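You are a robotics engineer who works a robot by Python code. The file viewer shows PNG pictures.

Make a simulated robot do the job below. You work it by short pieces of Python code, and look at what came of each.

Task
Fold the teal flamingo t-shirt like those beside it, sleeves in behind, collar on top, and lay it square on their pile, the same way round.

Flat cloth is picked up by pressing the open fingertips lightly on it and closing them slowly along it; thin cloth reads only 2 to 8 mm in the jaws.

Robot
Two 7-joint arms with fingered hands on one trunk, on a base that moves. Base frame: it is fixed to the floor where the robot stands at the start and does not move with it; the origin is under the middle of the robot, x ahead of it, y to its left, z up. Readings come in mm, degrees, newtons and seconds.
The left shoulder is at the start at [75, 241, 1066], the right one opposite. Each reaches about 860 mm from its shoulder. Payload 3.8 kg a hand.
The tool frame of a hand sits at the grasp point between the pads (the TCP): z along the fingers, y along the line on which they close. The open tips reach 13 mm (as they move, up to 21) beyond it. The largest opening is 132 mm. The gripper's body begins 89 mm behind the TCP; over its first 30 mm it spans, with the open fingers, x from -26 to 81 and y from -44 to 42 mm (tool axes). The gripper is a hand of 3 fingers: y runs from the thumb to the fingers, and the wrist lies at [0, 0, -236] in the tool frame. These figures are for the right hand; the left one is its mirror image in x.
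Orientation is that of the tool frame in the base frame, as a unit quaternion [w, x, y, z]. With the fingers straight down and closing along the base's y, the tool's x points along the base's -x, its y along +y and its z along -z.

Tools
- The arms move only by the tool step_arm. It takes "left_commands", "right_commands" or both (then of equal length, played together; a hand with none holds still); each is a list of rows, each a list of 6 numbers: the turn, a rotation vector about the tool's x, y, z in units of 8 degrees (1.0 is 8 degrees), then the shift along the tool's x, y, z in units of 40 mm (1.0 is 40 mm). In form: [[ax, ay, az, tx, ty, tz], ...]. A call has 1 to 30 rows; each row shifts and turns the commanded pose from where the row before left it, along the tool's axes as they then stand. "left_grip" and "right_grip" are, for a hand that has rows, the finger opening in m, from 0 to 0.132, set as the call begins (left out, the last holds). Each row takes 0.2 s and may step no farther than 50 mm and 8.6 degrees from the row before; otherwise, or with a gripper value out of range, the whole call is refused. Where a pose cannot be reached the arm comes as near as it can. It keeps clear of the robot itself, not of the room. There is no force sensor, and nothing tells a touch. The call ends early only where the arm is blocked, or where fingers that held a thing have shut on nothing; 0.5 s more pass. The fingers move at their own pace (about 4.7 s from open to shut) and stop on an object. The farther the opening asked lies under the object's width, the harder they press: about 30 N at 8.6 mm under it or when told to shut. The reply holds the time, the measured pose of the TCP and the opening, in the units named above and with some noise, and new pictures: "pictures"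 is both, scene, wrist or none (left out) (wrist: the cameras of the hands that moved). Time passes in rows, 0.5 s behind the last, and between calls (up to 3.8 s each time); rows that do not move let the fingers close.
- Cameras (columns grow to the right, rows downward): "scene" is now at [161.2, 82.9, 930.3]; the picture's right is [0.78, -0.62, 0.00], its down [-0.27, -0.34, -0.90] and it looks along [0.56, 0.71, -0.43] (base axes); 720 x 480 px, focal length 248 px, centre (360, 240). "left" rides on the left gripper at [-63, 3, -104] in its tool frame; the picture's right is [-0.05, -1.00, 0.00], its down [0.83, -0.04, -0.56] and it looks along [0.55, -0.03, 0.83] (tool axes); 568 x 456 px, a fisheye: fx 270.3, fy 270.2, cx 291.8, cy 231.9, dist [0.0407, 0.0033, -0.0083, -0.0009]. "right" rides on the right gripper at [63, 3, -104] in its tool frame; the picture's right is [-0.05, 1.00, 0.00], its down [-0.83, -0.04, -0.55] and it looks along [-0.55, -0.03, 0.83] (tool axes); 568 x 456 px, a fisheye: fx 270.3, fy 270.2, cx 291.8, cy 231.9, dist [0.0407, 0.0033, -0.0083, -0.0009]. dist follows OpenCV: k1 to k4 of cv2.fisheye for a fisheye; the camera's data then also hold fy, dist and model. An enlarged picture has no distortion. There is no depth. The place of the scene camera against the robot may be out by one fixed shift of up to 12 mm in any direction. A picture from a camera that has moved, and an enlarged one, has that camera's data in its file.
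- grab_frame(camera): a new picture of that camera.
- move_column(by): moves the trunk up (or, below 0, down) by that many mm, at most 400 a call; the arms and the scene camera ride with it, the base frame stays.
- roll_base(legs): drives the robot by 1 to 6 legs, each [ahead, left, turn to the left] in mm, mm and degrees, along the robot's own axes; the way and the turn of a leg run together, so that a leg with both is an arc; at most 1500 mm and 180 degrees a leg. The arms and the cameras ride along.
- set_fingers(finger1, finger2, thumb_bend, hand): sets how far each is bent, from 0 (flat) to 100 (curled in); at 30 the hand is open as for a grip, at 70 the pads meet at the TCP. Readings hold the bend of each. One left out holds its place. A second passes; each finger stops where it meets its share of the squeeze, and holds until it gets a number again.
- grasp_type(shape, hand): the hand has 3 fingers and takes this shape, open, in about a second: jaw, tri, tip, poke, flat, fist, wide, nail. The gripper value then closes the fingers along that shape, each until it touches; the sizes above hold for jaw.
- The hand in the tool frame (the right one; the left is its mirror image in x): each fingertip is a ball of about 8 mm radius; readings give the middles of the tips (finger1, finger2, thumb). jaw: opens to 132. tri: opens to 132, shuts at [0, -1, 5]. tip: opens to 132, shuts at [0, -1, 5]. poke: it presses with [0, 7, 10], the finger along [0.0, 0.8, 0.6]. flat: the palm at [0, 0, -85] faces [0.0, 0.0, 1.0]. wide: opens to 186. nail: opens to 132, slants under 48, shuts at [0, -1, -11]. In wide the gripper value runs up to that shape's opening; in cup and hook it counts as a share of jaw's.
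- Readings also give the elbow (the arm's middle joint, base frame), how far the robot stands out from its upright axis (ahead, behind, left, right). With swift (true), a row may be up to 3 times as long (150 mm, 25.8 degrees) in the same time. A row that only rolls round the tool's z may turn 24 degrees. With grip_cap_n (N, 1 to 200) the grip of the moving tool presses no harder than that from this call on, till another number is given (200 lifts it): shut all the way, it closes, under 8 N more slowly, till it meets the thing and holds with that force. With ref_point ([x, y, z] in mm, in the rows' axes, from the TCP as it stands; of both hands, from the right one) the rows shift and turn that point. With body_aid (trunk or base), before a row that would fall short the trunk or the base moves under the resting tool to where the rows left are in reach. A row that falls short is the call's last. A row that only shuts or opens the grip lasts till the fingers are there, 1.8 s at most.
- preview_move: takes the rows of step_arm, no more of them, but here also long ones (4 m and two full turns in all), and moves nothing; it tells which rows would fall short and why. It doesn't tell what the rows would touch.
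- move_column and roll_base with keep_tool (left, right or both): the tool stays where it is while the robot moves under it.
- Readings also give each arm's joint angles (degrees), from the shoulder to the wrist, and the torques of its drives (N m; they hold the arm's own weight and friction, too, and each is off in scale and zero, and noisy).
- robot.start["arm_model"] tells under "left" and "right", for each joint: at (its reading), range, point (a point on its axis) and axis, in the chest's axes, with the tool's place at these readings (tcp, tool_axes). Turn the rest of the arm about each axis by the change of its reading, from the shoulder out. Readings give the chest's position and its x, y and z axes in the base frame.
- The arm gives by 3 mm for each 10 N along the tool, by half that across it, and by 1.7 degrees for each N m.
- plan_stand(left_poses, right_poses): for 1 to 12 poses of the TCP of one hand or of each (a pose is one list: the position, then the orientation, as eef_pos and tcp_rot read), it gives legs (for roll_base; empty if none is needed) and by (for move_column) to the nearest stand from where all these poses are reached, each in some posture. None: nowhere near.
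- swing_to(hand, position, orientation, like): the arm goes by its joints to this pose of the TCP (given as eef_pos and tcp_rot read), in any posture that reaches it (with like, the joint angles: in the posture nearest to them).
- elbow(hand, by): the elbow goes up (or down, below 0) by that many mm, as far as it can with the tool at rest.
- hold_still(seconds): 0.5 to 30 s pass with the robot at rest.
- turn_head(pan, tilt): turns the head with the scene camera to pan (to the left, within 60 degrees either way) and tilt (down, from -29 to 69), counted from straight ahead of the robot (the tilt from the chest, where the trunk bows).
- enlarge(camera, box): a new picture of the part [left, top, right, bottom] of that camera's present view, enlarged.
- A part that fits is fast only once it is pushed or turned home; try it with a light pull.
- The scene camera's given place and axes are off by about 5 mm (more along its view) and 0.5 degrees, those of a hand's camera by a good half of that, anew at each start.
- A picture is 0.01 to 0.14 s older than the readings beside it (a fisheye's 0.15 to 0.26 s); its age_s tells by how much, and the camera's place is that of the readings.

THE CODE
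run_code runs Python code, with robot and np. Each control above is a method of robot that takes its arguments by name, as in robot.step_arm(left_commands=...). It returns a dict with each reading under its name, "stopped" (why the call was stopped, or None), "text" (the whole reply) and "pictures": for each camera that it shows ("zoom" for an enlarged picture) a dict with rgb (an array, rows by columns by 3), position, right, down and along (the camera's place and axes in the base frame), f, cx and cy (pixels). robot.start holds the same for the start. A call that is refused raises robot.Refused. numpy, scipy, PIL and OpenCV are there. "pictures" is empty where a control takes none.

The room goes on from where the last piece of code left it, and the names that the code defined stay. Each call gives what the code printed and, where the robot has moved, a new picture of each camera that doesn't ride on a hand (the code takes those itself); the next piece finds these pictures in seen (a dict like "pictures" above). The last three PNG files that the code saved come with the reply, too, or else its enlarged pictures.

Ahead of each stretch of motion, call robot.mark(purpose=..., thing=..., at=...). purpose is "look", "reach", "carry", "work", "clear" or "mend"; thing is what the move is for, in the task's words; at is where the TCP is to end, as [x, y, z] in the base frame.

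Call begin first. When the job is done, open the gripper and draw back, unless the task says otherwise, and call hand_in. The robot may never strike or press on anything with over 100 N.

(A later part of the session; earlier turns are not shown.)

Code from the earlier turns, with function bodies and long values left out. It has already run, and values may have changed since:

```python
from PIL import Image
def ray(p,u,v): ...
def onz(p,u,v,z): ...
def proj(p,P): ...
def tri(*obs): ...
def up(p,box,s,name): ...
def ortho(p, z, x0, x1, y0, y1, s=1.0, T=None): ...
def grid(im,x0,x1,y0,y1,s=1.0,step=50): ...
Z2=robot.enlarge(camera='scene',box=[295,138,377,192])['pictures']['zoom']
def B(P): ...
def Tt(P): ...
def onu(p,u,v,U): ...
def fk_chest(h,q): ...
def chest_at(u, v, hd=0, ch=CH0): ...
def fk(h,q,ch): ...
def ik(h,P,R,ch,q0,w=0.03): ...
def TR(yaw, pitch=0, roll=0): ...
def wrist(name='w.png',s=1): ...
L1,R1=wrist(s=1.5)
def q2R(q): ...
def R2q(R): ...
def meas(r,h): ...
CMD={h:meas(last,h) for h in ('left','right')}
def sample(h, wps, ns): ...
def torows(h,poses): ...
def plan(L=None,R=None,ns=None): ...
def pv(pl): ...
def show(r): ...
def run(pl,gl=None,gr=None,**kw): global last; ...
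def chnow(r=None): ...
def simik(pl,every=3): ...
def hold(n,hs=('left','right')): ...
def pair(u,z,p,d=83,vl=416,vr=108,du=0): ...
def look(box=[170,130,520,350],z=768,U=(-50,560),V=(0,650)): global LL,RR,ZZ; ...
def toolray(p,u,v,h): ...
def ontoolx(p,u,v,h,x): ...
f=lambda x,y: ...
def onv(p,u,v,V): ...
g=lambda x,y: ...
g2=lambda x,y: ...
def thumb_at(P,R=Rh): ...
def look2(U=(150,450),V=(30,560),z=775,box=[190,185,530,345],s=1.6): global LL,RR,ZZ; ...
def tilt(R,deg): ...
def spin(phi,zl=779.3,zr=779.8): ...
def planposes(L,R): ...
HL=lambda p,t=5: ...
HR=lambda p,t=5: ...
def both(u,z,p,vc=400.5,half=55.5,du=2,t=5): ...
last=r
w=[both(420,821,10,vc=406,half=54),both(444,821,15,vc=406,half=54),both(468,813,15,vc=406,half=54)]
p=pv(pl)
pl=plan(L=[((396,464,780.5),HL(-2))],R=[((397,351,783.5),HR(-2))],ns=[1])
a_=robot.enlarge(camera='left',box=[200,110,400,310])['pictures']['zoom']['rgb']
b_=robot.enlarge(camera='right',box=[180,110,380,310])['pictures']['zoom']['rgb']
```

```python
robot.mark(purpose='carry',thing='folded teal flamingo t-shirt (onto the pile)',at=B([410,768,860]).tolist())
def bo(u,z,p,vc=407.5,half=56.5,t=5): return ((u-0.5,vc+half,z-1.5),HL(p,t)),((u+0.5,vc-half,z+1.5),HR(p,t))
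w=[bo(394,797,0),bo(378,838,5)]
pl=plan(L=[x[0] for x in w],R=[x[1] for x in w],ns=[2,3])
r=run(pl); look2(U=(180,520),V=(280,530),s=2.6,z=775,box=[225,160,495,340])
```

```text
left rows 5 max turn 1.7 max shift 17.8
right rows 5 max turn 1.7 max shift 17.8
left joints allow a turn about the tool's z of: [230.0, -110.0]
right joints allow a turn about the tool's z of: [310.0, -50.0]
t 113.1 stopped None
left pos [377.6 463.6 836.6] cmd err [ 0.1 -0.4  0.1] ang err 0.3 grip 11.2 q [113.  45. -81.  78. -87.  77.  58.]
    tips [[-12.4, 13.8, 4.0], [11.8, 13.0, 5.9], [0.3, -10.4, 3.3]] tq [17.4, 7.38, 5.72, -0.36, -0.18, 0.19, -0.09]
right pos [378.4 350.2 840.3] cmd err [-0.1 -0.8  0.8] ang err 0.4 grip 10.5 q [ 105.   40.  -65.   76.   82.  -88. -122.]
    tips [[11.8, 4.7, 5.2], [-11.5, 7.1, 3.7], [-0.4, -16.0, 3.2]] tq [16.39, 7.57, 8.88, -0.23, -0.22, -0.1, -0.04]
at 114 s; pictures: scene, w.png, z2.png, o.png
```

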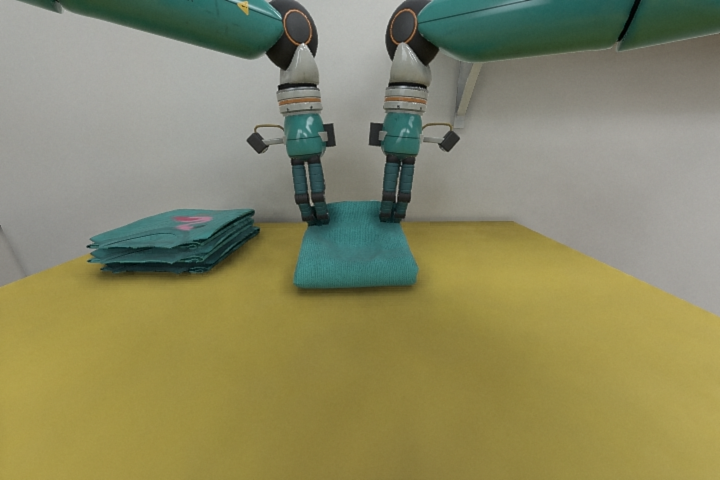

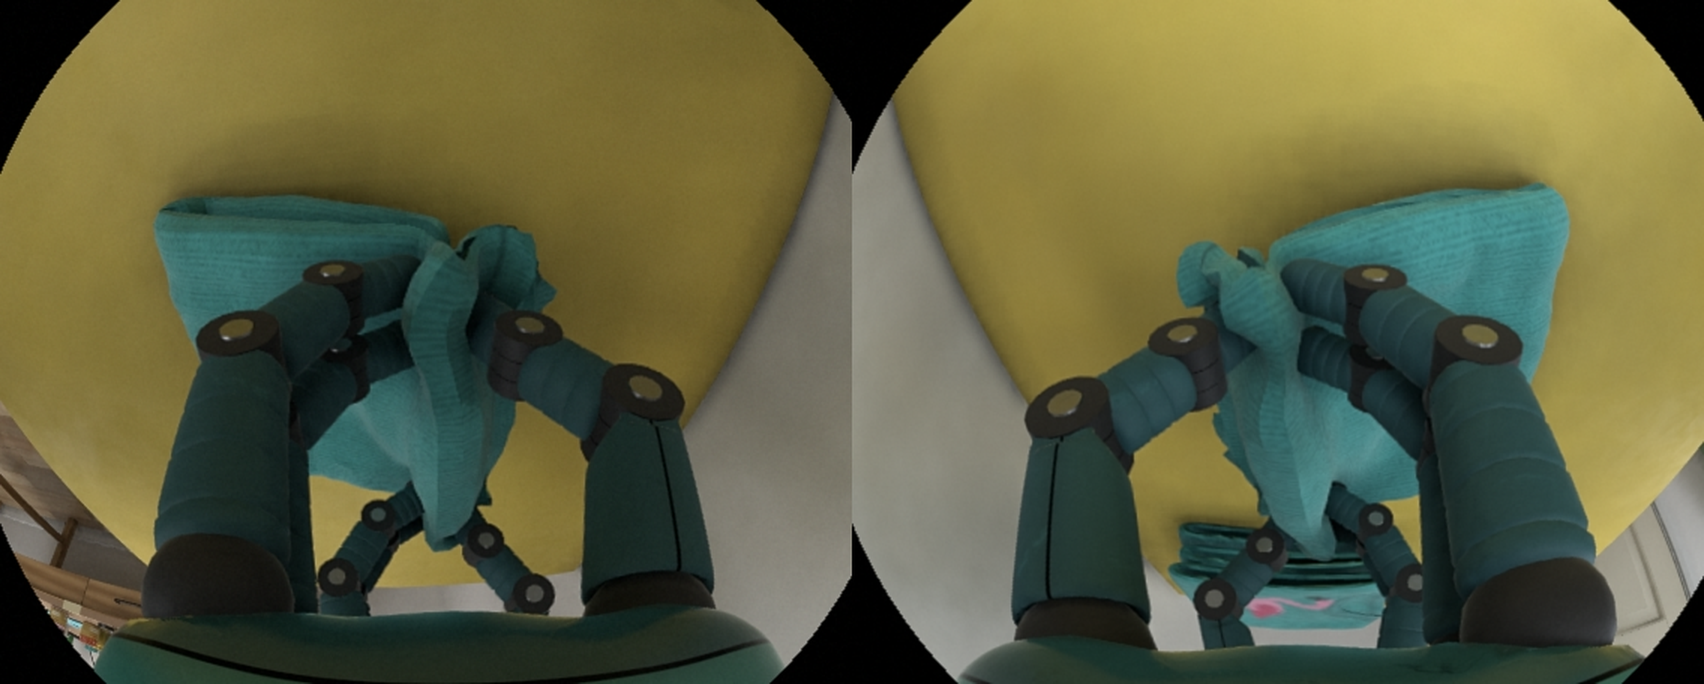

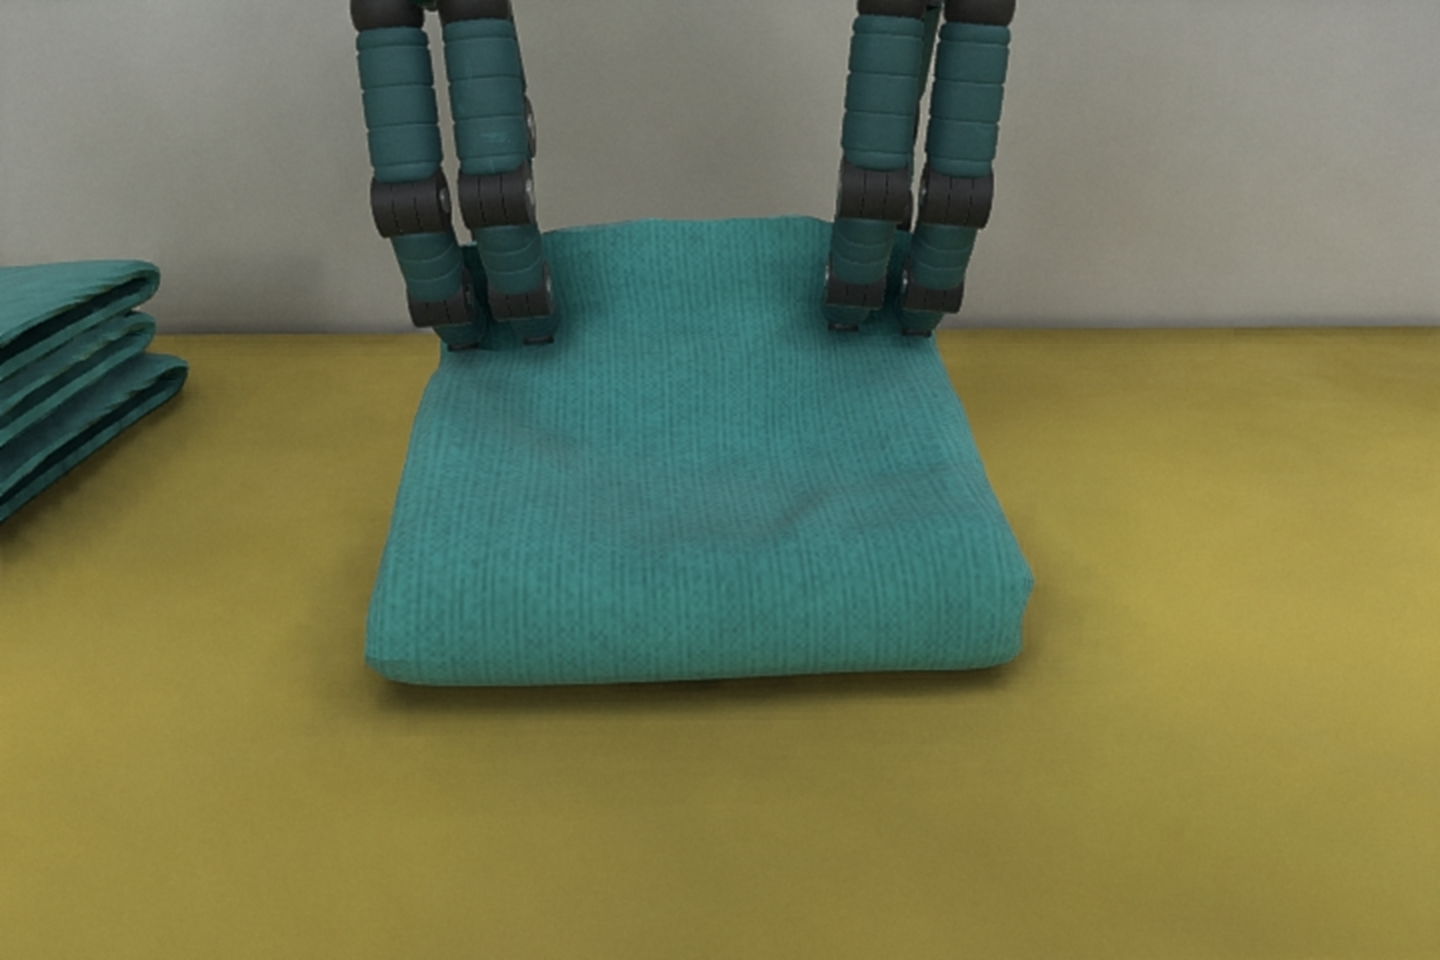

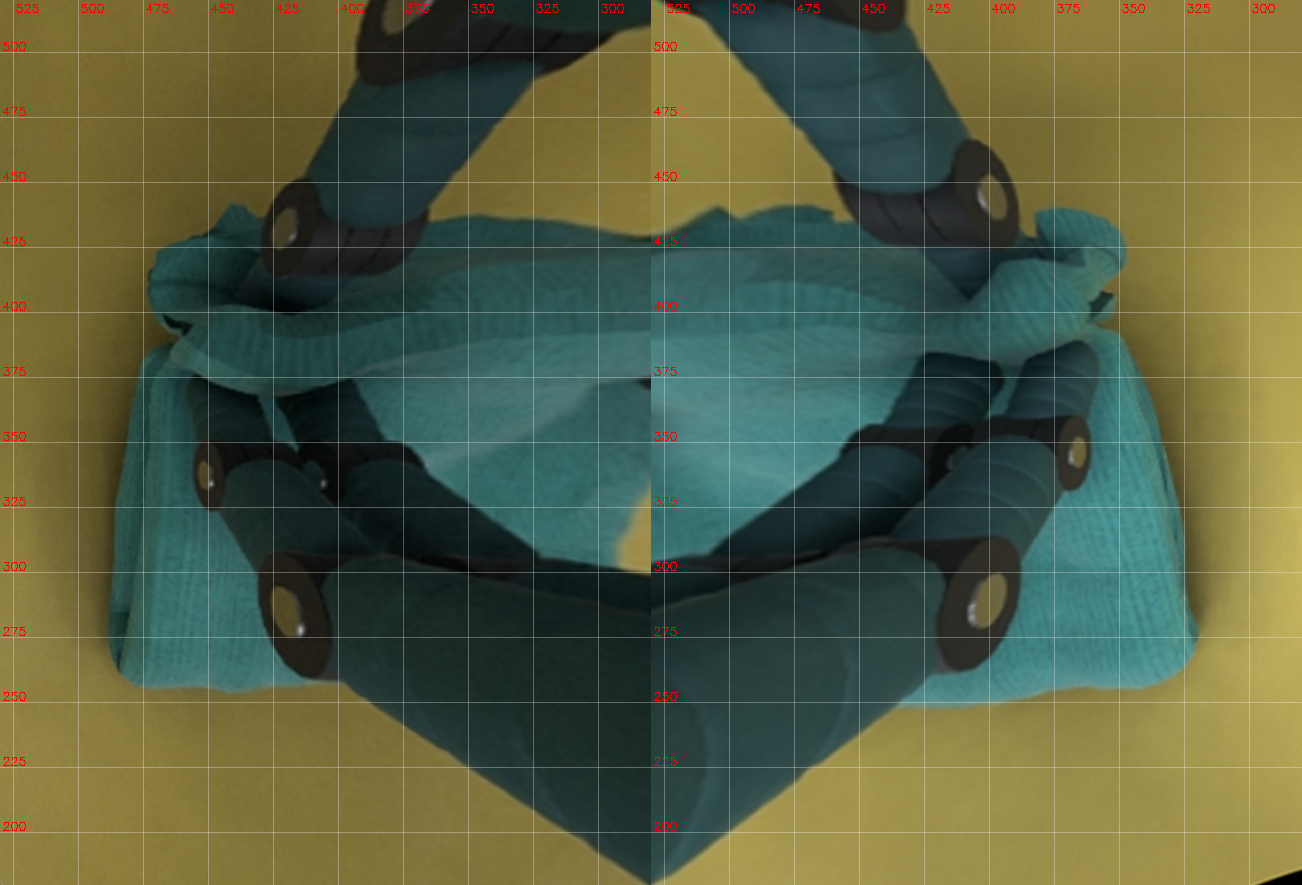

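```python
print({h:CMD[h][0] for h in CMD})
w=[bo(345,895,15),bo(310,950,28),bo(300,1005,36)]
pl=plan(L=[x[0] for x in w],R=[x[1] for x in w],ns=[3,3,3])
p=pv(pl); simik(pl,every=9)
if 'every row is in reach' in p['text']:
    r=run(pl)
    LL,RR=wrist(s=1.5)
    ZP=robot.enlarge(camera='scene',box=[80,180,272,308])['pictures']['zoom']; Image.fromarray(ZP['rgb']).resize((1440,960),Image.LANCZOS).save('z2.png')
```

```text
{'left': array([377.5, 464. , 836.5]), 'right': array([378.5, 351. , 839.5])}
left rows 9 max turn 4.3 max shift 22.6
right rows 9 max turn 4.3 max shift 22.6
every row is in reach
left fingertips at the last pose, as now bent (base frame): [[613.0, 616.0, 991.0], [619.0, 593.0, 993.0], [633.0, 610.0, 1007.0]]
right fingertips at the last pose, as now bent (base frame): [[649.0, 484.0, 999.0], [642.0, 507.0, 1001.0], [662.0, 498.0, 1014.0]]
left 8 [ 300.  464. 1004.] [ 129.   61.  -77.  121. -106.   84.   93.] 0.0 elbow [ 128.  778. 1193.]
right 8 [ 301.  351. 1006.] [116.  54. -60. 119.  68. -97. -90.] 0.0 elbow [ 152.   42. 1134.]
left joints allow a turn about the tool's z of: [270.0, -80.0]
right joints allow a turn about the tool's z of: [270.0, -80.0]
t 117.3 stopped None
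left pos [ 299.4  464.3 1003. ] cmd err [-0.1  0.3 -0.5] ang err 0.5 grip 11.2 q [ 128.   61.  -77.  121. -106.   83.   93.]
    tips [[-11.8, 12.5, 3.4], [11.5, 11.5, 3.7], [0.3, -10.4, 3.3]] tq [14.19, 4.64, 5.79, -2.06, -0.39, 0.55, -0.1]
right pos [ 299.8  350.  1006.4] cmd err [-0.7 -1.  -0.1] ang err 0.4 grip 10.5 q [116.  54. -61. 120.  69. -96. -90.]
    tips [[12.0, 5.2, 4.4], [-12.1, 5.9, 3.4], [-0.4, -16.0, 3.2]] tq [12.89, 6.01, 9.32, -2.1, -0.74, -0.32, -0.04]
at 118 s; pictures: scene, w.png, z2.png
```

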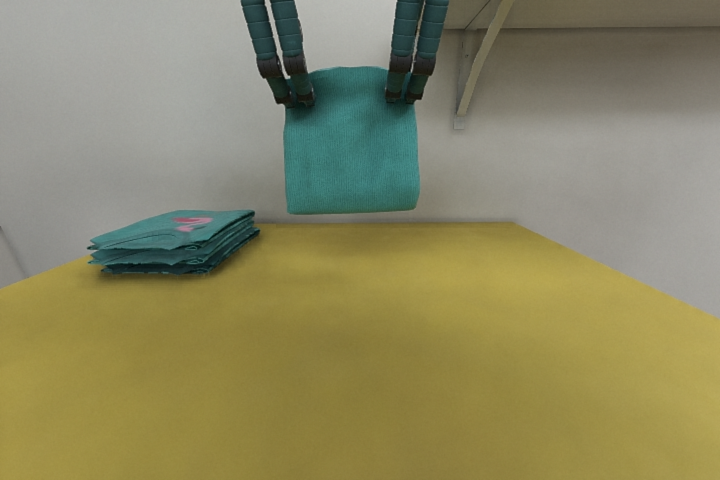

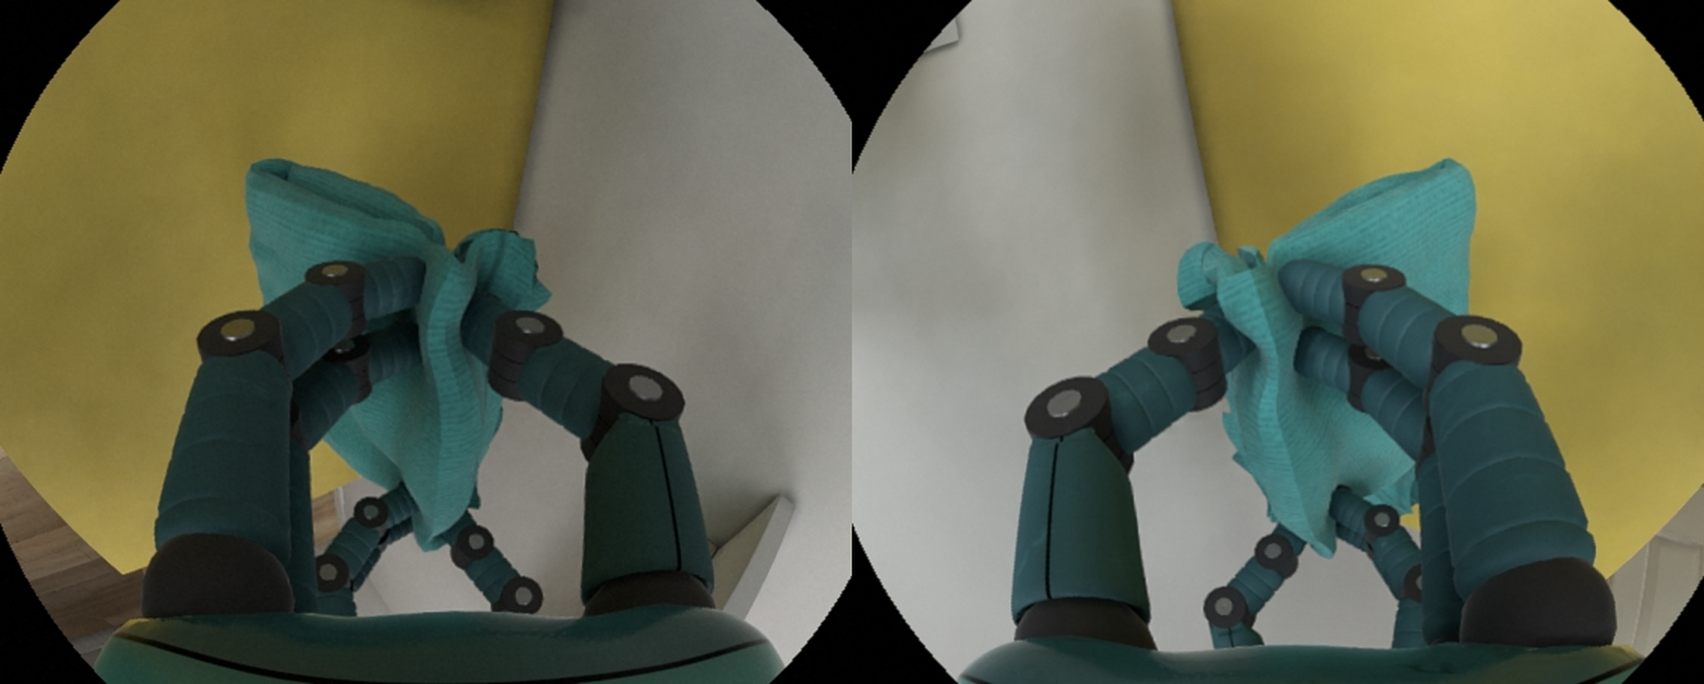

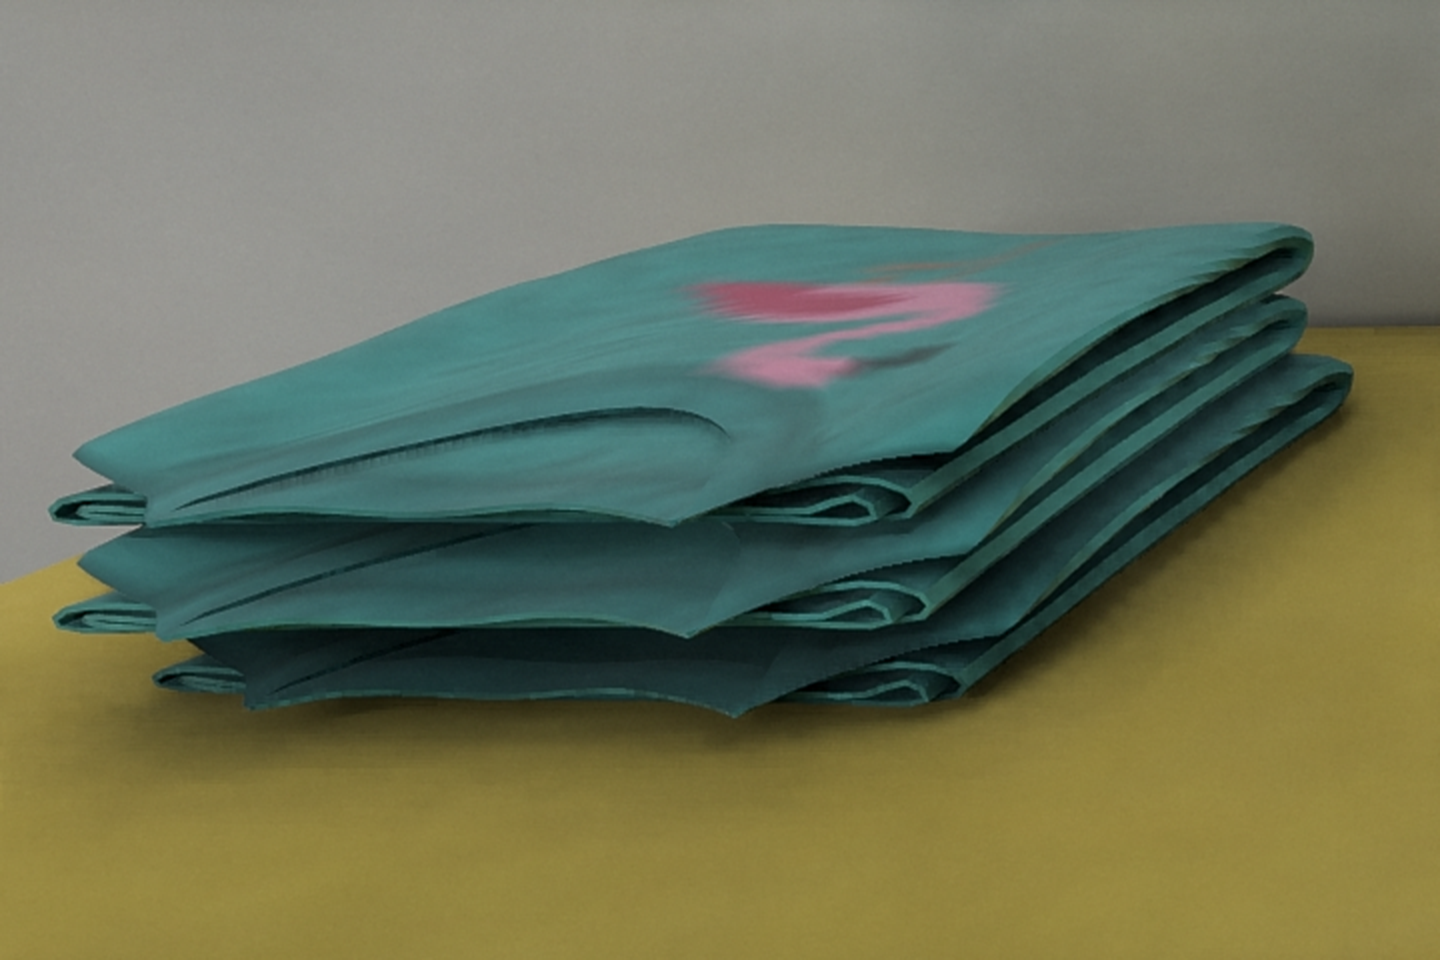

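```python
for n,a_,b_ in (('hemR',(912,503),(677,447)),('hemL',(50,510),(83,380)),('neckR',(672,526),(477,430)),('shL',(75,456),(108,326)),('farR',(1313,250),(1335,305)),('botR',(965,685),(692,672)),('botL',(154,680),(127,572))):
    X,e=tri((ZP,a_[0]/2,a_[1]/2),(Z2,b_[0]/2,b_[1]/2)); print(n,Tt(X),e)
S5=seen['scene']
X,e=tri((S5,289,212),(LL,268/1.5,163/1.5)); print('low left',Tt(X),e)
X,e=tri((S5,416,208),(RR,(1452-852)/1.5,163/1.5)); print('low right',Tt(X),e)
# check of the scene camera against the told fingertips
for h,px in (('left',((288,102),(306,100))),('right',((393,97),(411,98)))):
    P=np.array(last[h+'_eef_pos']); R=q2R(last[h+'_tcp_rot'])
    print(h,proj(S5,np.array([P+R@np.array(t) for t in last[h+'_fingertips'][:2]])),px)
Image.fromarray(robot.enlarge(camera='scene',box=[255,55,450,185])['pictures']['zoom']['rgb']).save('z.png')
```

```text
hemR [319.3 636.9 807. ] [1.7, 1.7]
hemL [319.6 809.3 804.7] [1.5, 1.5]
neckR [302.4 671.9 808.8] [1.7, 1.7]
shL [322.1 802.8 815.4] [1.6, 1.6]
farR [511.8 632.7 812.9] [3.1, 3.1]
botR [316.8 633.1 767.5] [1.5, 1.5]
botL [319.9 802.  766.9] [1.7, 1.7]
low left [285.1 489.3 868.2] [2.8, 2.8]
low right [291.4 327.3 870.8] [0.6, 0.6]
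left [[294.6 103.4]
 [315.  101. ]] ((288, 102), (306, 100))
right [[413.9  97.8]
 [393.4  95. ]] ((393, 97), (411, 98))
at 118 s; pictures: z.png
```

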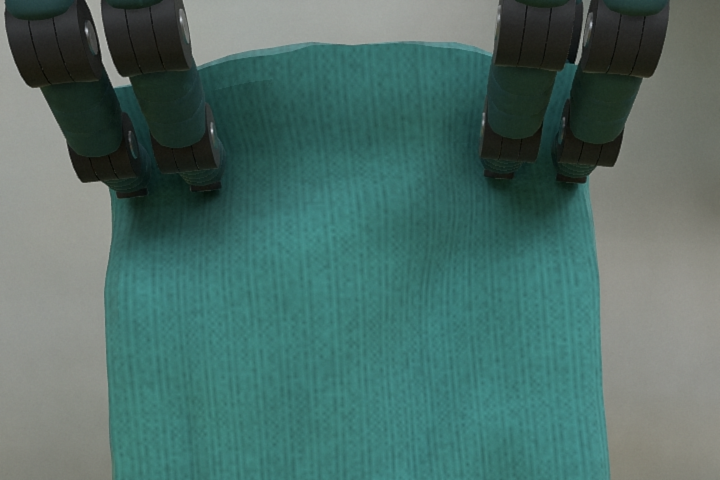

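```python
X,e=tri((L1,462,212),(R1,213,3)); print('right knee rel. base',Tt(X)-np.array([-418,265,0]),e)
print('leg foot',Tt(onz(R1,(1472-852)/1.5,163/1.5,0)))
```

```text
right knee rel. base [ 116.7 -107.   434.6] [1.7, 1.7]
leg foot [ 44.8 849.6   0. ]
at 118 s; pictures: none, as the robot has not moved
```

```python
r=robot.roll_base(legs=[[-10,312,0]]); last=r
for h in CMD: CMD[h]=meas(r,h)
show(r); print(Tt(np.r_[r['robot x, y, heading'][:2],0]),r['robot x, y, heading'],r['stands out'])
for h in CMD: print(h,CMD[h][1].round(3).tolist())
LL,RR=wrist(s=1.5)
ZQ=robot.enlarge(camera='scene',box=[240,150,480,310])['pictures']['zoom']; Image.fromarray(ZQ['rgb']).resize((1440,960),Image.LANCZOS).save('z2.png')
```

```text
t 121.7 stopped None
left pos [ 289.   777.4 1002.9] cmd err [0. 0. 0.] ang err 0.0 grip 11.2 q [ 128.   61.  -77.  121. -106.   83.   93.]
    tips [[-11.8, 12.5, 3.4], [11.5, 11.5, 3.7], [0.3, -10.4, 3.3]] tq [13.97, 4.96, 5.81, -1.93, -0.51, 0.36, -0.1]
right pos [ 290.1  663.8 1006.5] cmd err [0. 0. 0.] ang err 0.0 grip 10.5 q [116.  54. -61. 119.  69. -96. -90.]
    tips [[12.0, 5.2, 4.4], [-12.1, 5.9, 3.4], [-0.4, -16.0, 3.2]] tq [12.52, 6.04, 8.97, -1.58, -0.77, -0.21, -0.04]
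[-244.6  712.9    0. ] [39.5, 737.5, 12.2] [560.0, 280.0, 440.0, 430.0]
left [[-0.001, -0.812, 0.584], [-0.996, -0.051, -0.073], [0.09, -0.581, -0.809]]
right [[0.0, -0.811, 0.586], [-0.996, 0.053, 0.073], [-0.09, -0.583, -0.807]]
at 122 s; pictures: scene, w.png, z2.png
```

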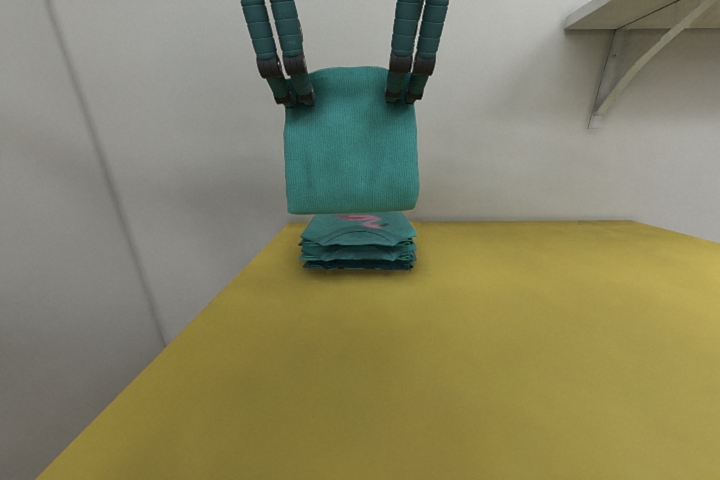

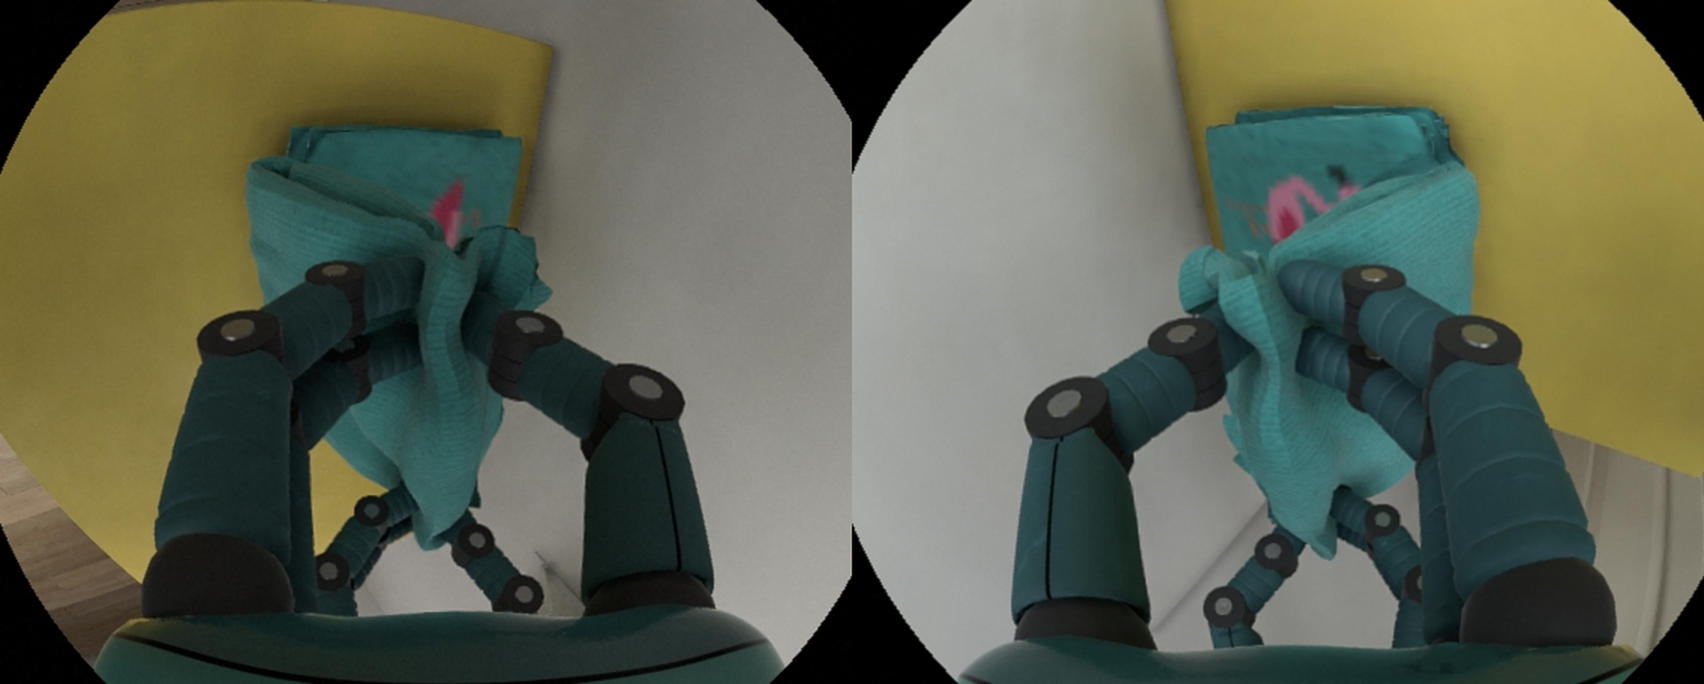

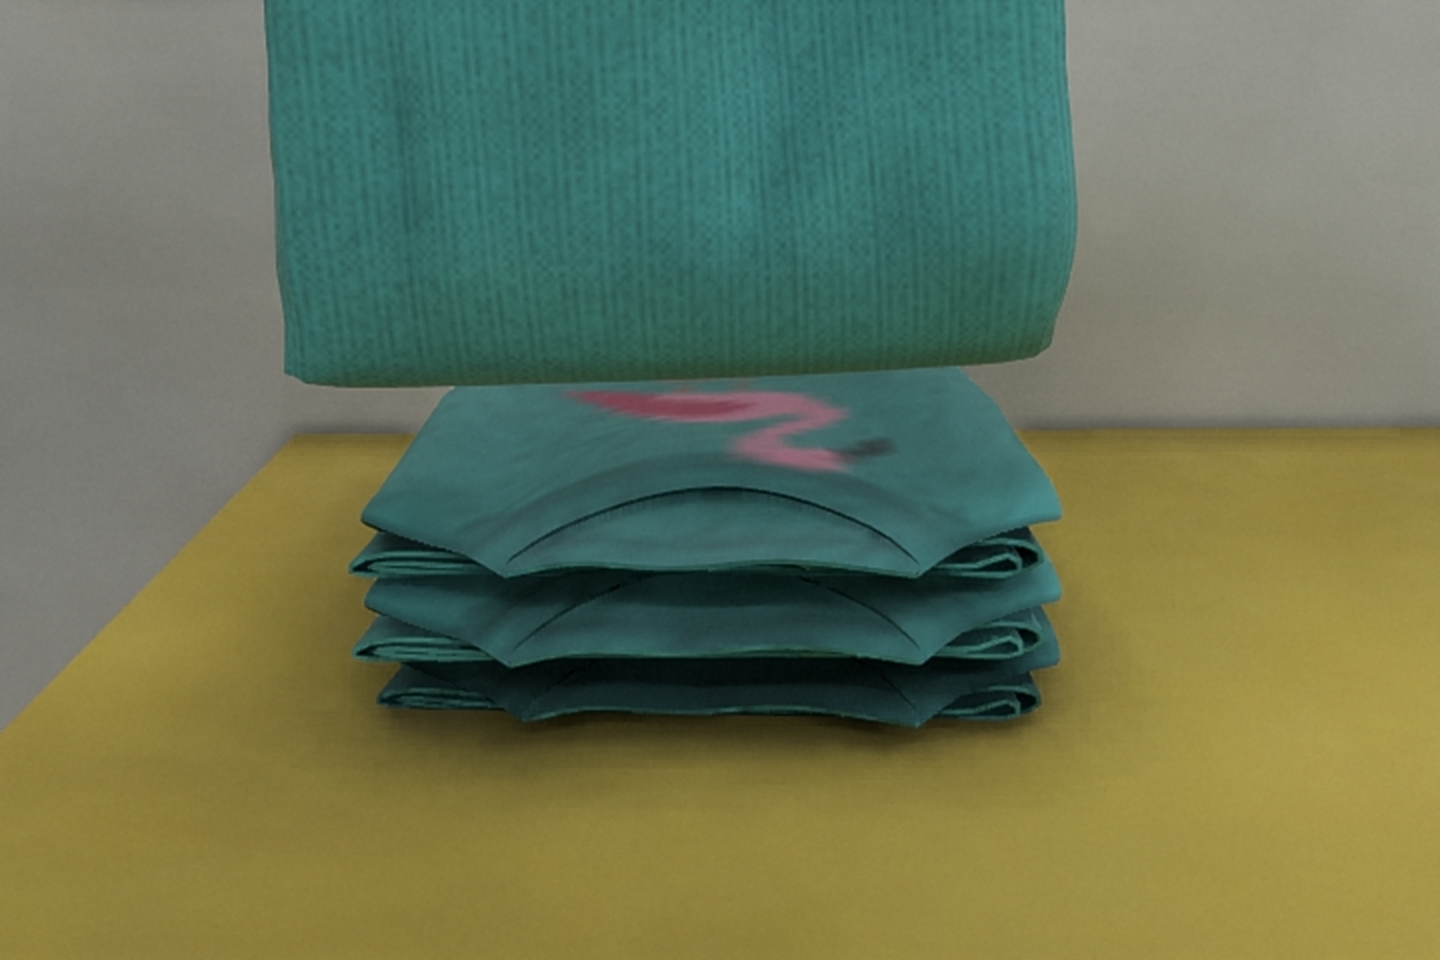

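```python
for n,a_,b_ in (('hemR',(912,503),(1047,562)),('hemL',(50,510),(350,570)),('neckR',(672,526),(918,577)),('neckL',(147,527),(506,577)),('shL',(75,456),(361,517)),('shR',(962,452),(1060,518))):
    X,e=tri((ZP,a_[0]/2,a_[1]/2),(ZQ,b_[0]/2,b_[1]/2)); print(n,Tt(X),e)
print('far R',Tt(tri((ZP,1300/2,230/2),(ZQ,958/2,368/2),(RR,(1208-852)/1.5,128/1.5))[0]),'far L',Tt(tri((ZP,745/2,228/2),(LL,521/1.5,139/1.5))[0]))
print('hang',[onu(ZQ,x/2,y/2,280) for x,y in ((285,372),(1052,345),(272,200),(1077,200))])
Image.fromarray(np.hstack([grid(ortho(p_,820,250,620,580,870,s=2.4,T=B),250,620,580,870,s=2.4,step=25) for p_ in (LL,RR)])).save('o.png')
```

```text
hemR [311.7 632.9 809.2] [0.8, 0.8]
hemL [317.9 809.3 804.8] [0.4, 0.4]
neckR [295.2 667.3 811.3] [1.0, 1.0]
neckL [295.9 766.1 810.9] [1.0, 1.0]
shL [324.4 807.  815.4] [1.8, 1.8]
shR [322.6 627.9 816.4] [1.4, 1.4]
far R [506.3 630.6 817.1] far L [510.  798.8 817.3]
hang [array([280. , 809.3, 866. ]), array([280. , 643. , 872.1]), array([280. , 808.4, 902.8]), array([280. , 640.1, 902.9])]
at 122 s; pictures: o.png
```

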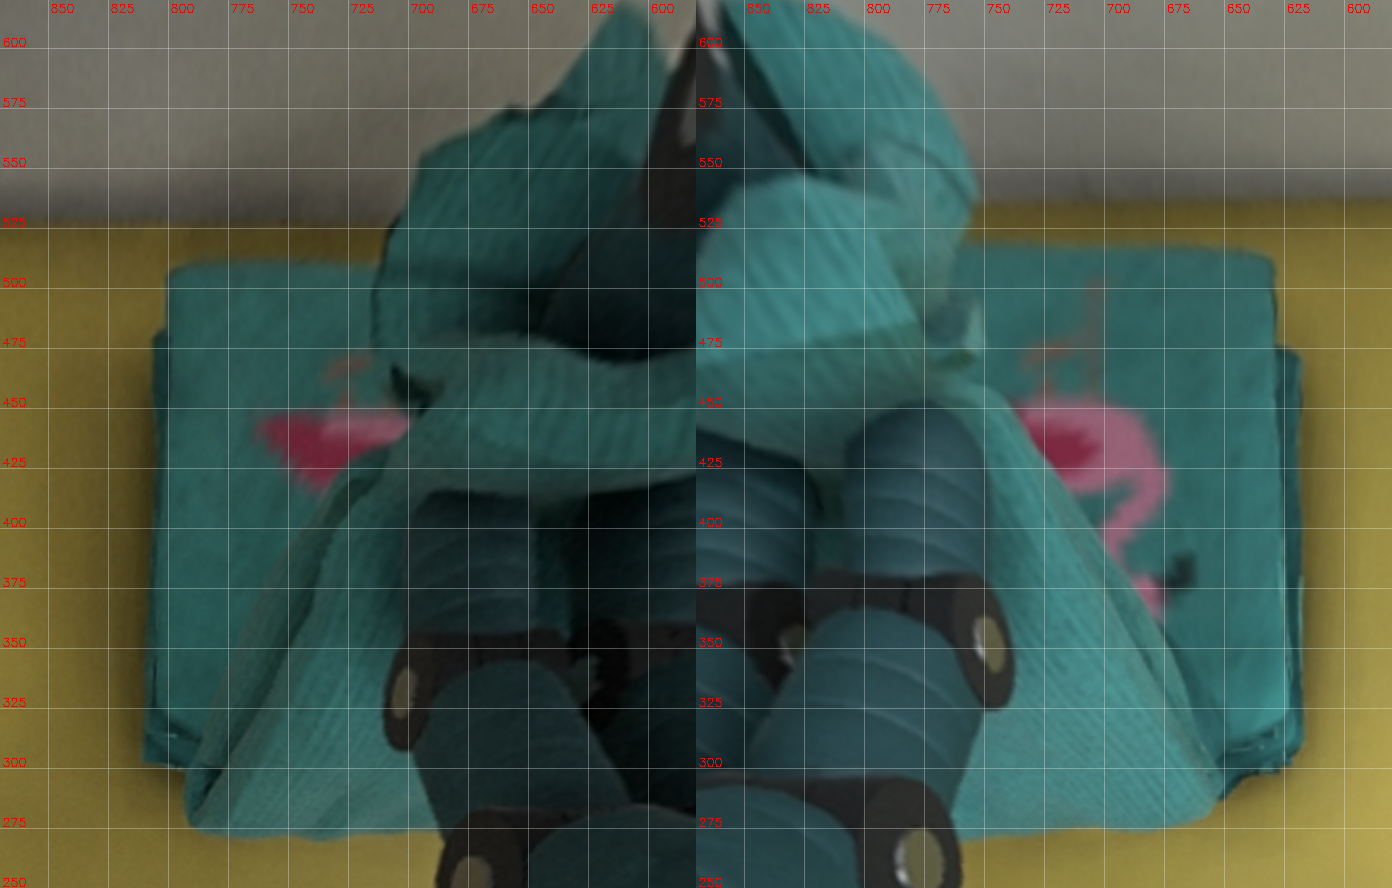

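```python
VC=714.5
w=[bo(420,1003,42,vc=716),bo(500,990,48,vc=VC),bo(513,966,52,vc=VC)]
pl=plan(L=[x[0] for x in w],R=[x[1] for x in w],ns=[5,4,3])
p=pv(pl); simik(pl,every=12)
def look3(z=825):
    look2(U=(250,600),V=(590,850),s=2.6,z=z,box=[255,150,465,290])
if 'every row is in reach' in p['text']:
    r=run(pl); look3()
```

```text
left rows 12 max turn 1.5 max shift 28.9
right rows 12 max turn 1.5 max shift 28.8
every row is in reach
left fingertips at the last pose, as now bent (base frame): [[761.0, 961.0, 951.0], [767.0, 938.0, 954.0], [776.0, 954.0, 970.0]]
right fingertips at the last pose, as now bent (base frame): [[795.0, 830.0, 960.0], [789.0, 854.0, 961.0], [805.0, 843.0, 978.0]]
left 11 [513. 771. 964.] [ 119.   46.  -84.   82. -129.   61.   79.] 0.0 elbow [ 157. 1029. 1133.]
right 11 [514. 658. 967.] [ 111.   44.  -70.   82.   44.  -68. -108.] 0.0 elbow [ 161.  398. 1092.]
left joints allow a turn about the tool's z of: [280.0, -120.0]
right joints allow a turn about the tool's z of: [360.0, -80.0]
t 124.6 stopped None
left pos [512.6 769.9 964.2] cmd err [ 0.1 -1.1 -0.3] ang err 0.3 grip 10.9 q [ 118.   46.  -83.   82. -130.   62.   78.]
    tips [[-12.1, 12.9, 4.2], [11.5, 11.5, 3.7], [0.3, -10.4, 3.3]] tq [18.55, 7.72, 6.26, -0.87, -0.62, 0.12, -0.06]
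right pos [513.2 658.6 966.6] cmd err [-0.3  0.6 -0.9] ang err 0.1 grip 10.5 q [ 110.   44.  -68.   81.   44.  -68. -108.]
    tips [[12.2, 4.8, 4.6], [-12.1, 5.9, 3.4], [-0.4, -16.0, 3.2]] tq [15.9, 8.44, 9.49, 0.02, -1.14, 0.18, 0.03]
at 125 s; pictures: scene, w.png, z2.png, o.png
```

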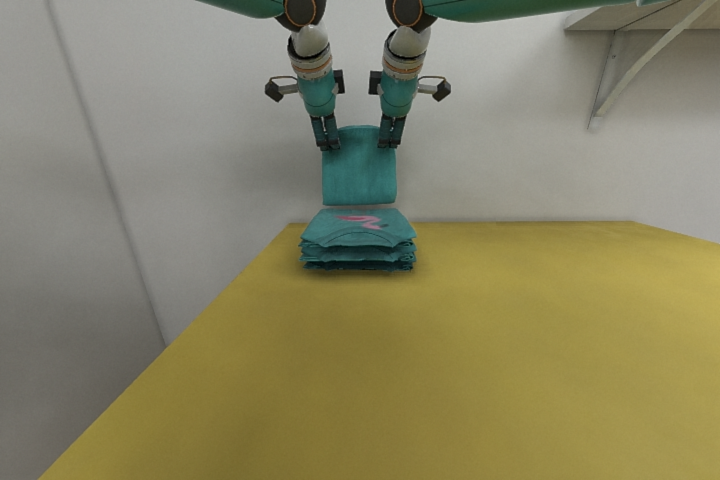

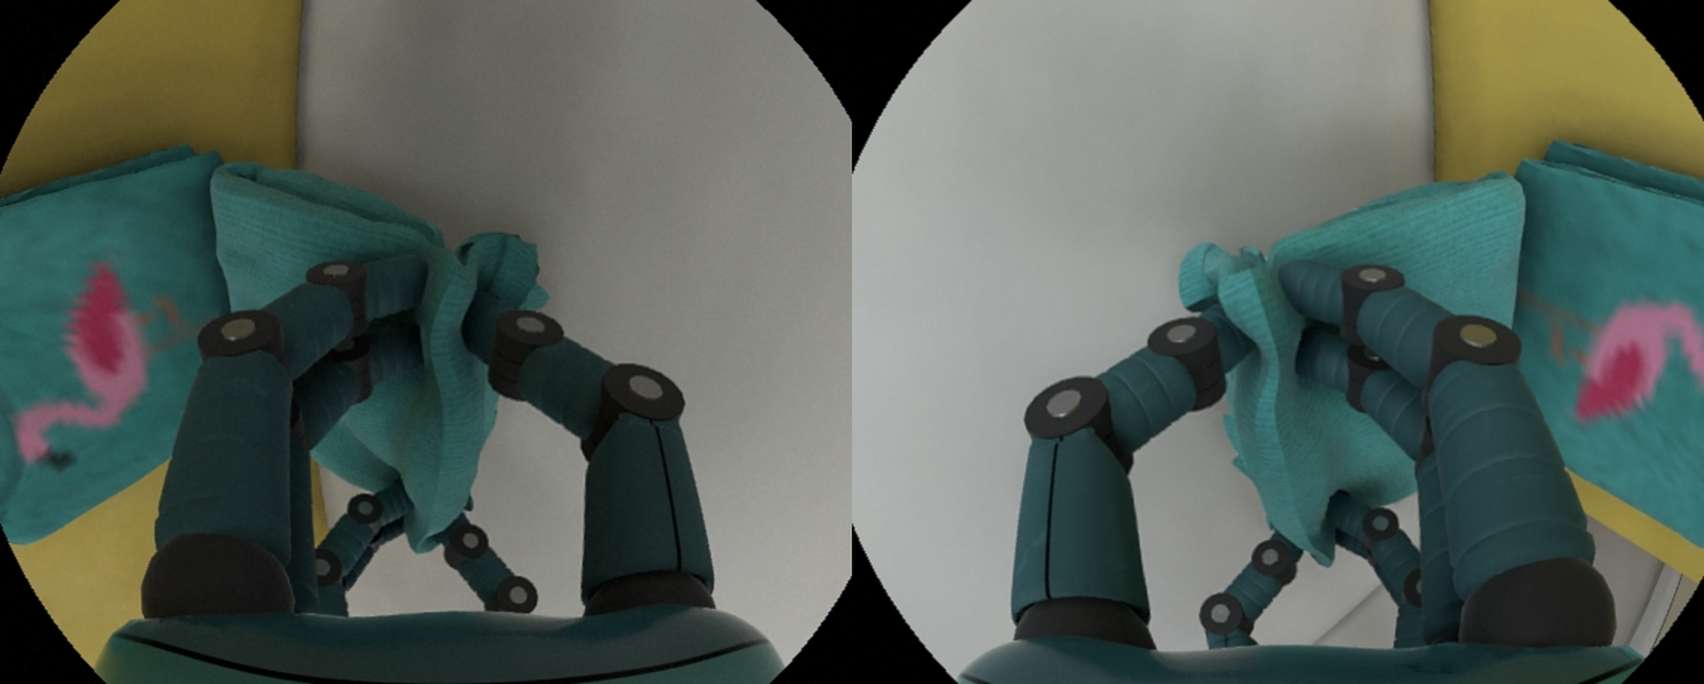

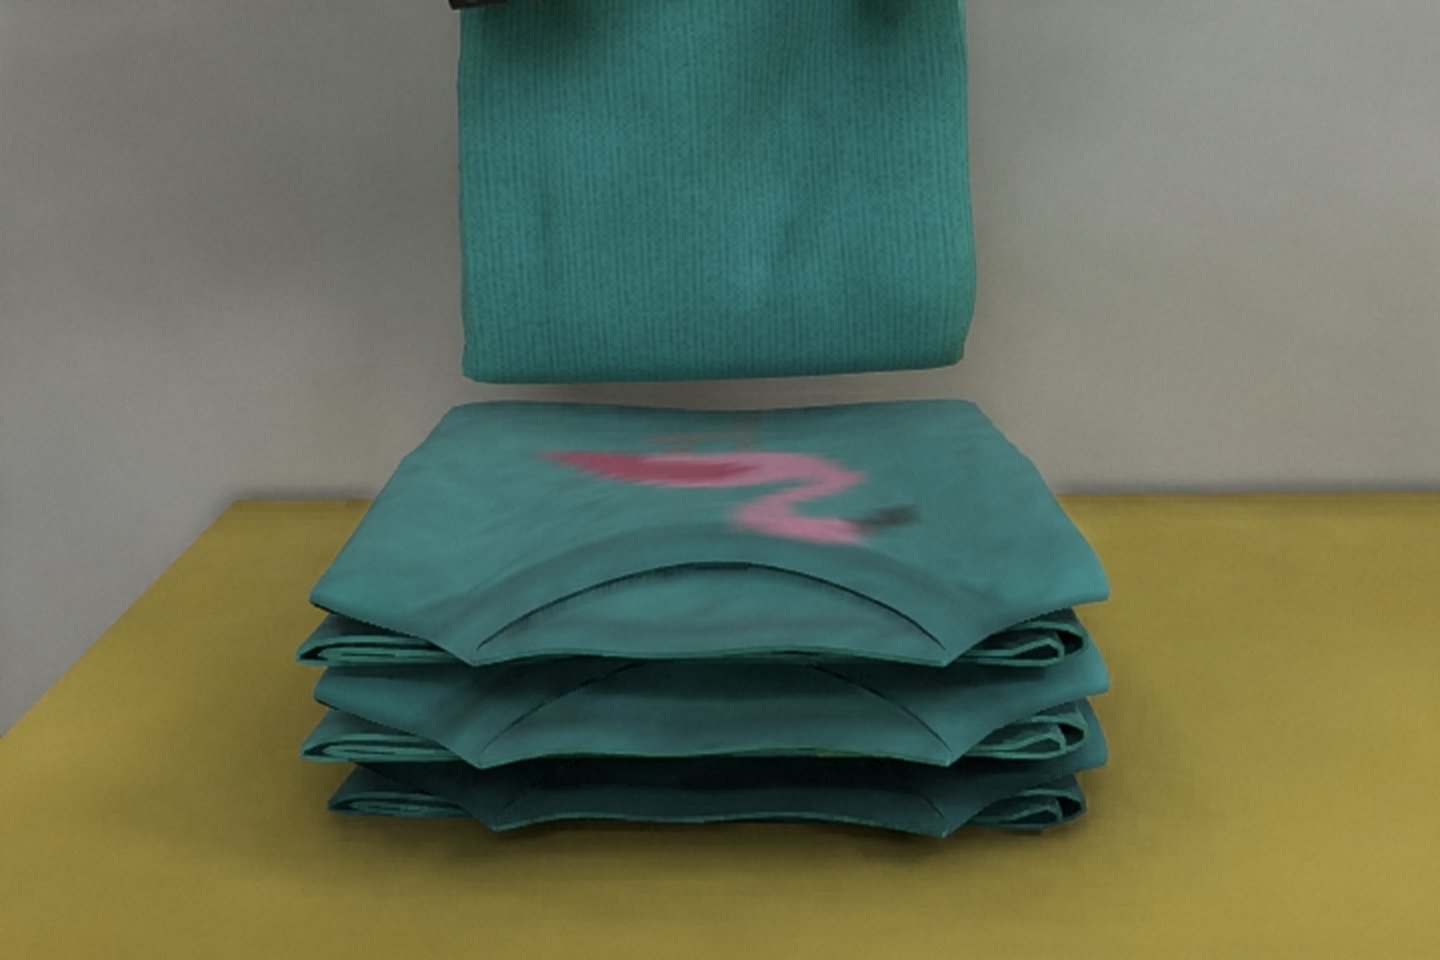

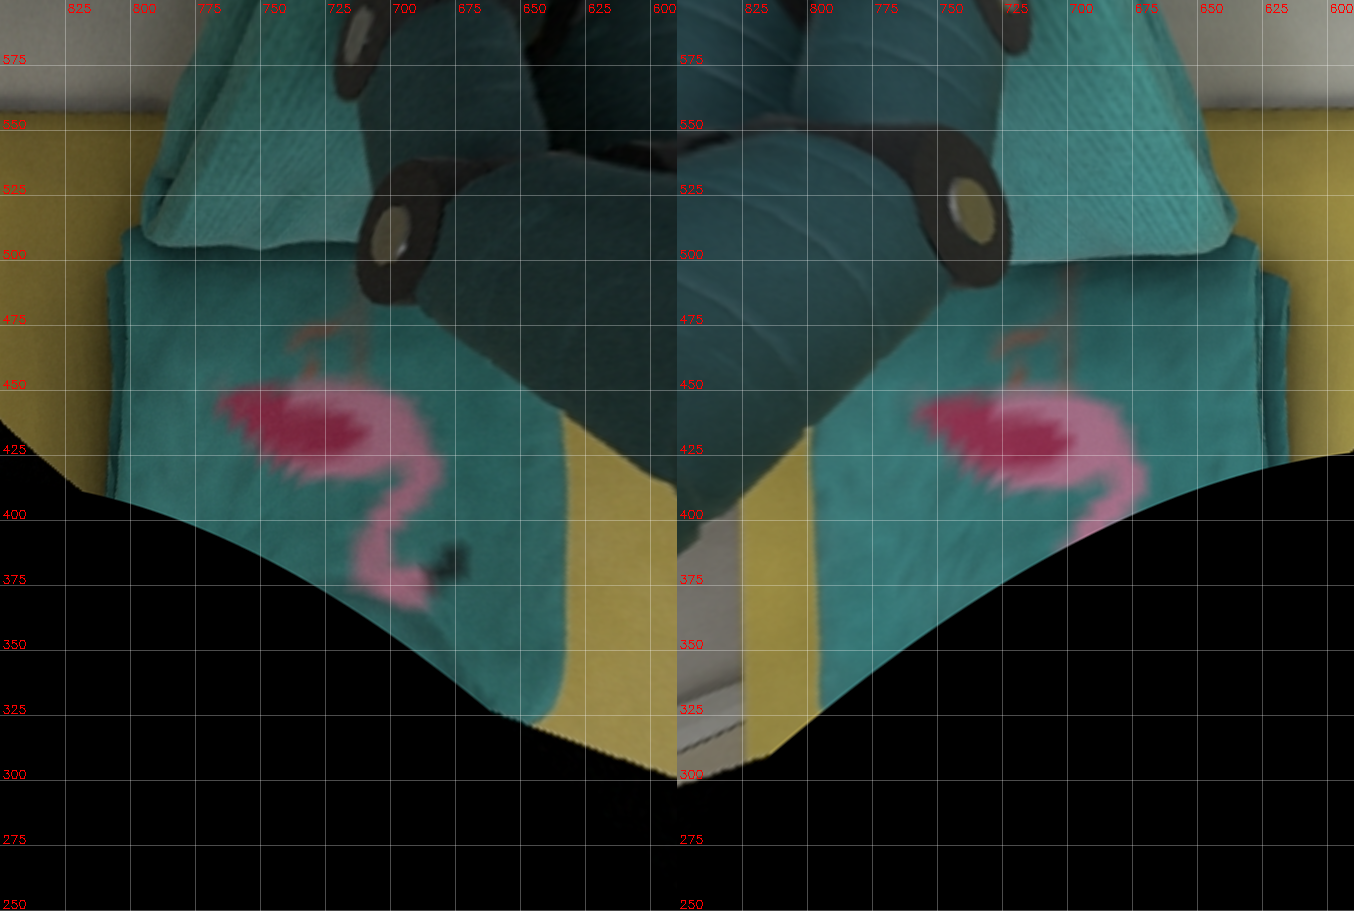

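```python
w=[bo(512,954,52,vc=VC),bo(478,948,54,vc=VC),bo(432,922,55,vc=VC),bo(403,888,52,vc=VC),bo(394,862,46,vc=VC)]
pl=plan(L=[x[0] for x in w],R=[x[1] for x in w],ns=[2,3,3,3,3])
p=pv(pl)
if 'every row is in reach' in p['text']:
    r=run(pl); look3(z=835)
```

```text
left rows 14 max turn 2.0 max shift 19.2
right rows 14 max turn 2.0 max shift 19.2
every row is in reach
left fingertips at the last pose, as now bent (base frame): [[644.0, 936.0, 848.0], [649.0, 913.0, 850.0], [661.0, 929.0, 866.0]]
right fingertips at the last pose, as now bent (base frame): [[679.0, 806.0, 857.0], [672.0, 829.0, 857.0], [689.0, 819.0, 873.0]]
left joints allow a turn about the tool's z of: [310.0, -110.0]
right joints allow a turn about the tool's z of: [320.0, -130.0]
t 129.2 stopped None
left pos [393.4 770.1 860.3] cmd err [-0.1 -0.9 -0.2] ang err 0.3 grip 10.9 q [ 110.   51.  -86.  107. -139.   71.   97.]
    tips [[-12.1, 12.9, 4.2], [11.5, 11.5, 3.7], [0.3, -10.4, 3.3]] tq [16.28, 6.36, 6.14, -0.57, -0.5, 0.43, -0.12]
right pos [394.5 658.8 864.1] cmd err [-0.   0.8  0.6] ang err 0.2 grip 10.2 q [100.  49. -72. 107.  37. -78. -91.]
    tips [[12.2, 4.8, 4.6], [-12.1, 5.9, 3.4], [0.4, -17.6, 3.1]] tq [14.0, 7.08, 9.65, 0.54, -0.83, -0.17, -0.05]
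at 130 s; pictures: scene, w.png, z2.png, o.png
```

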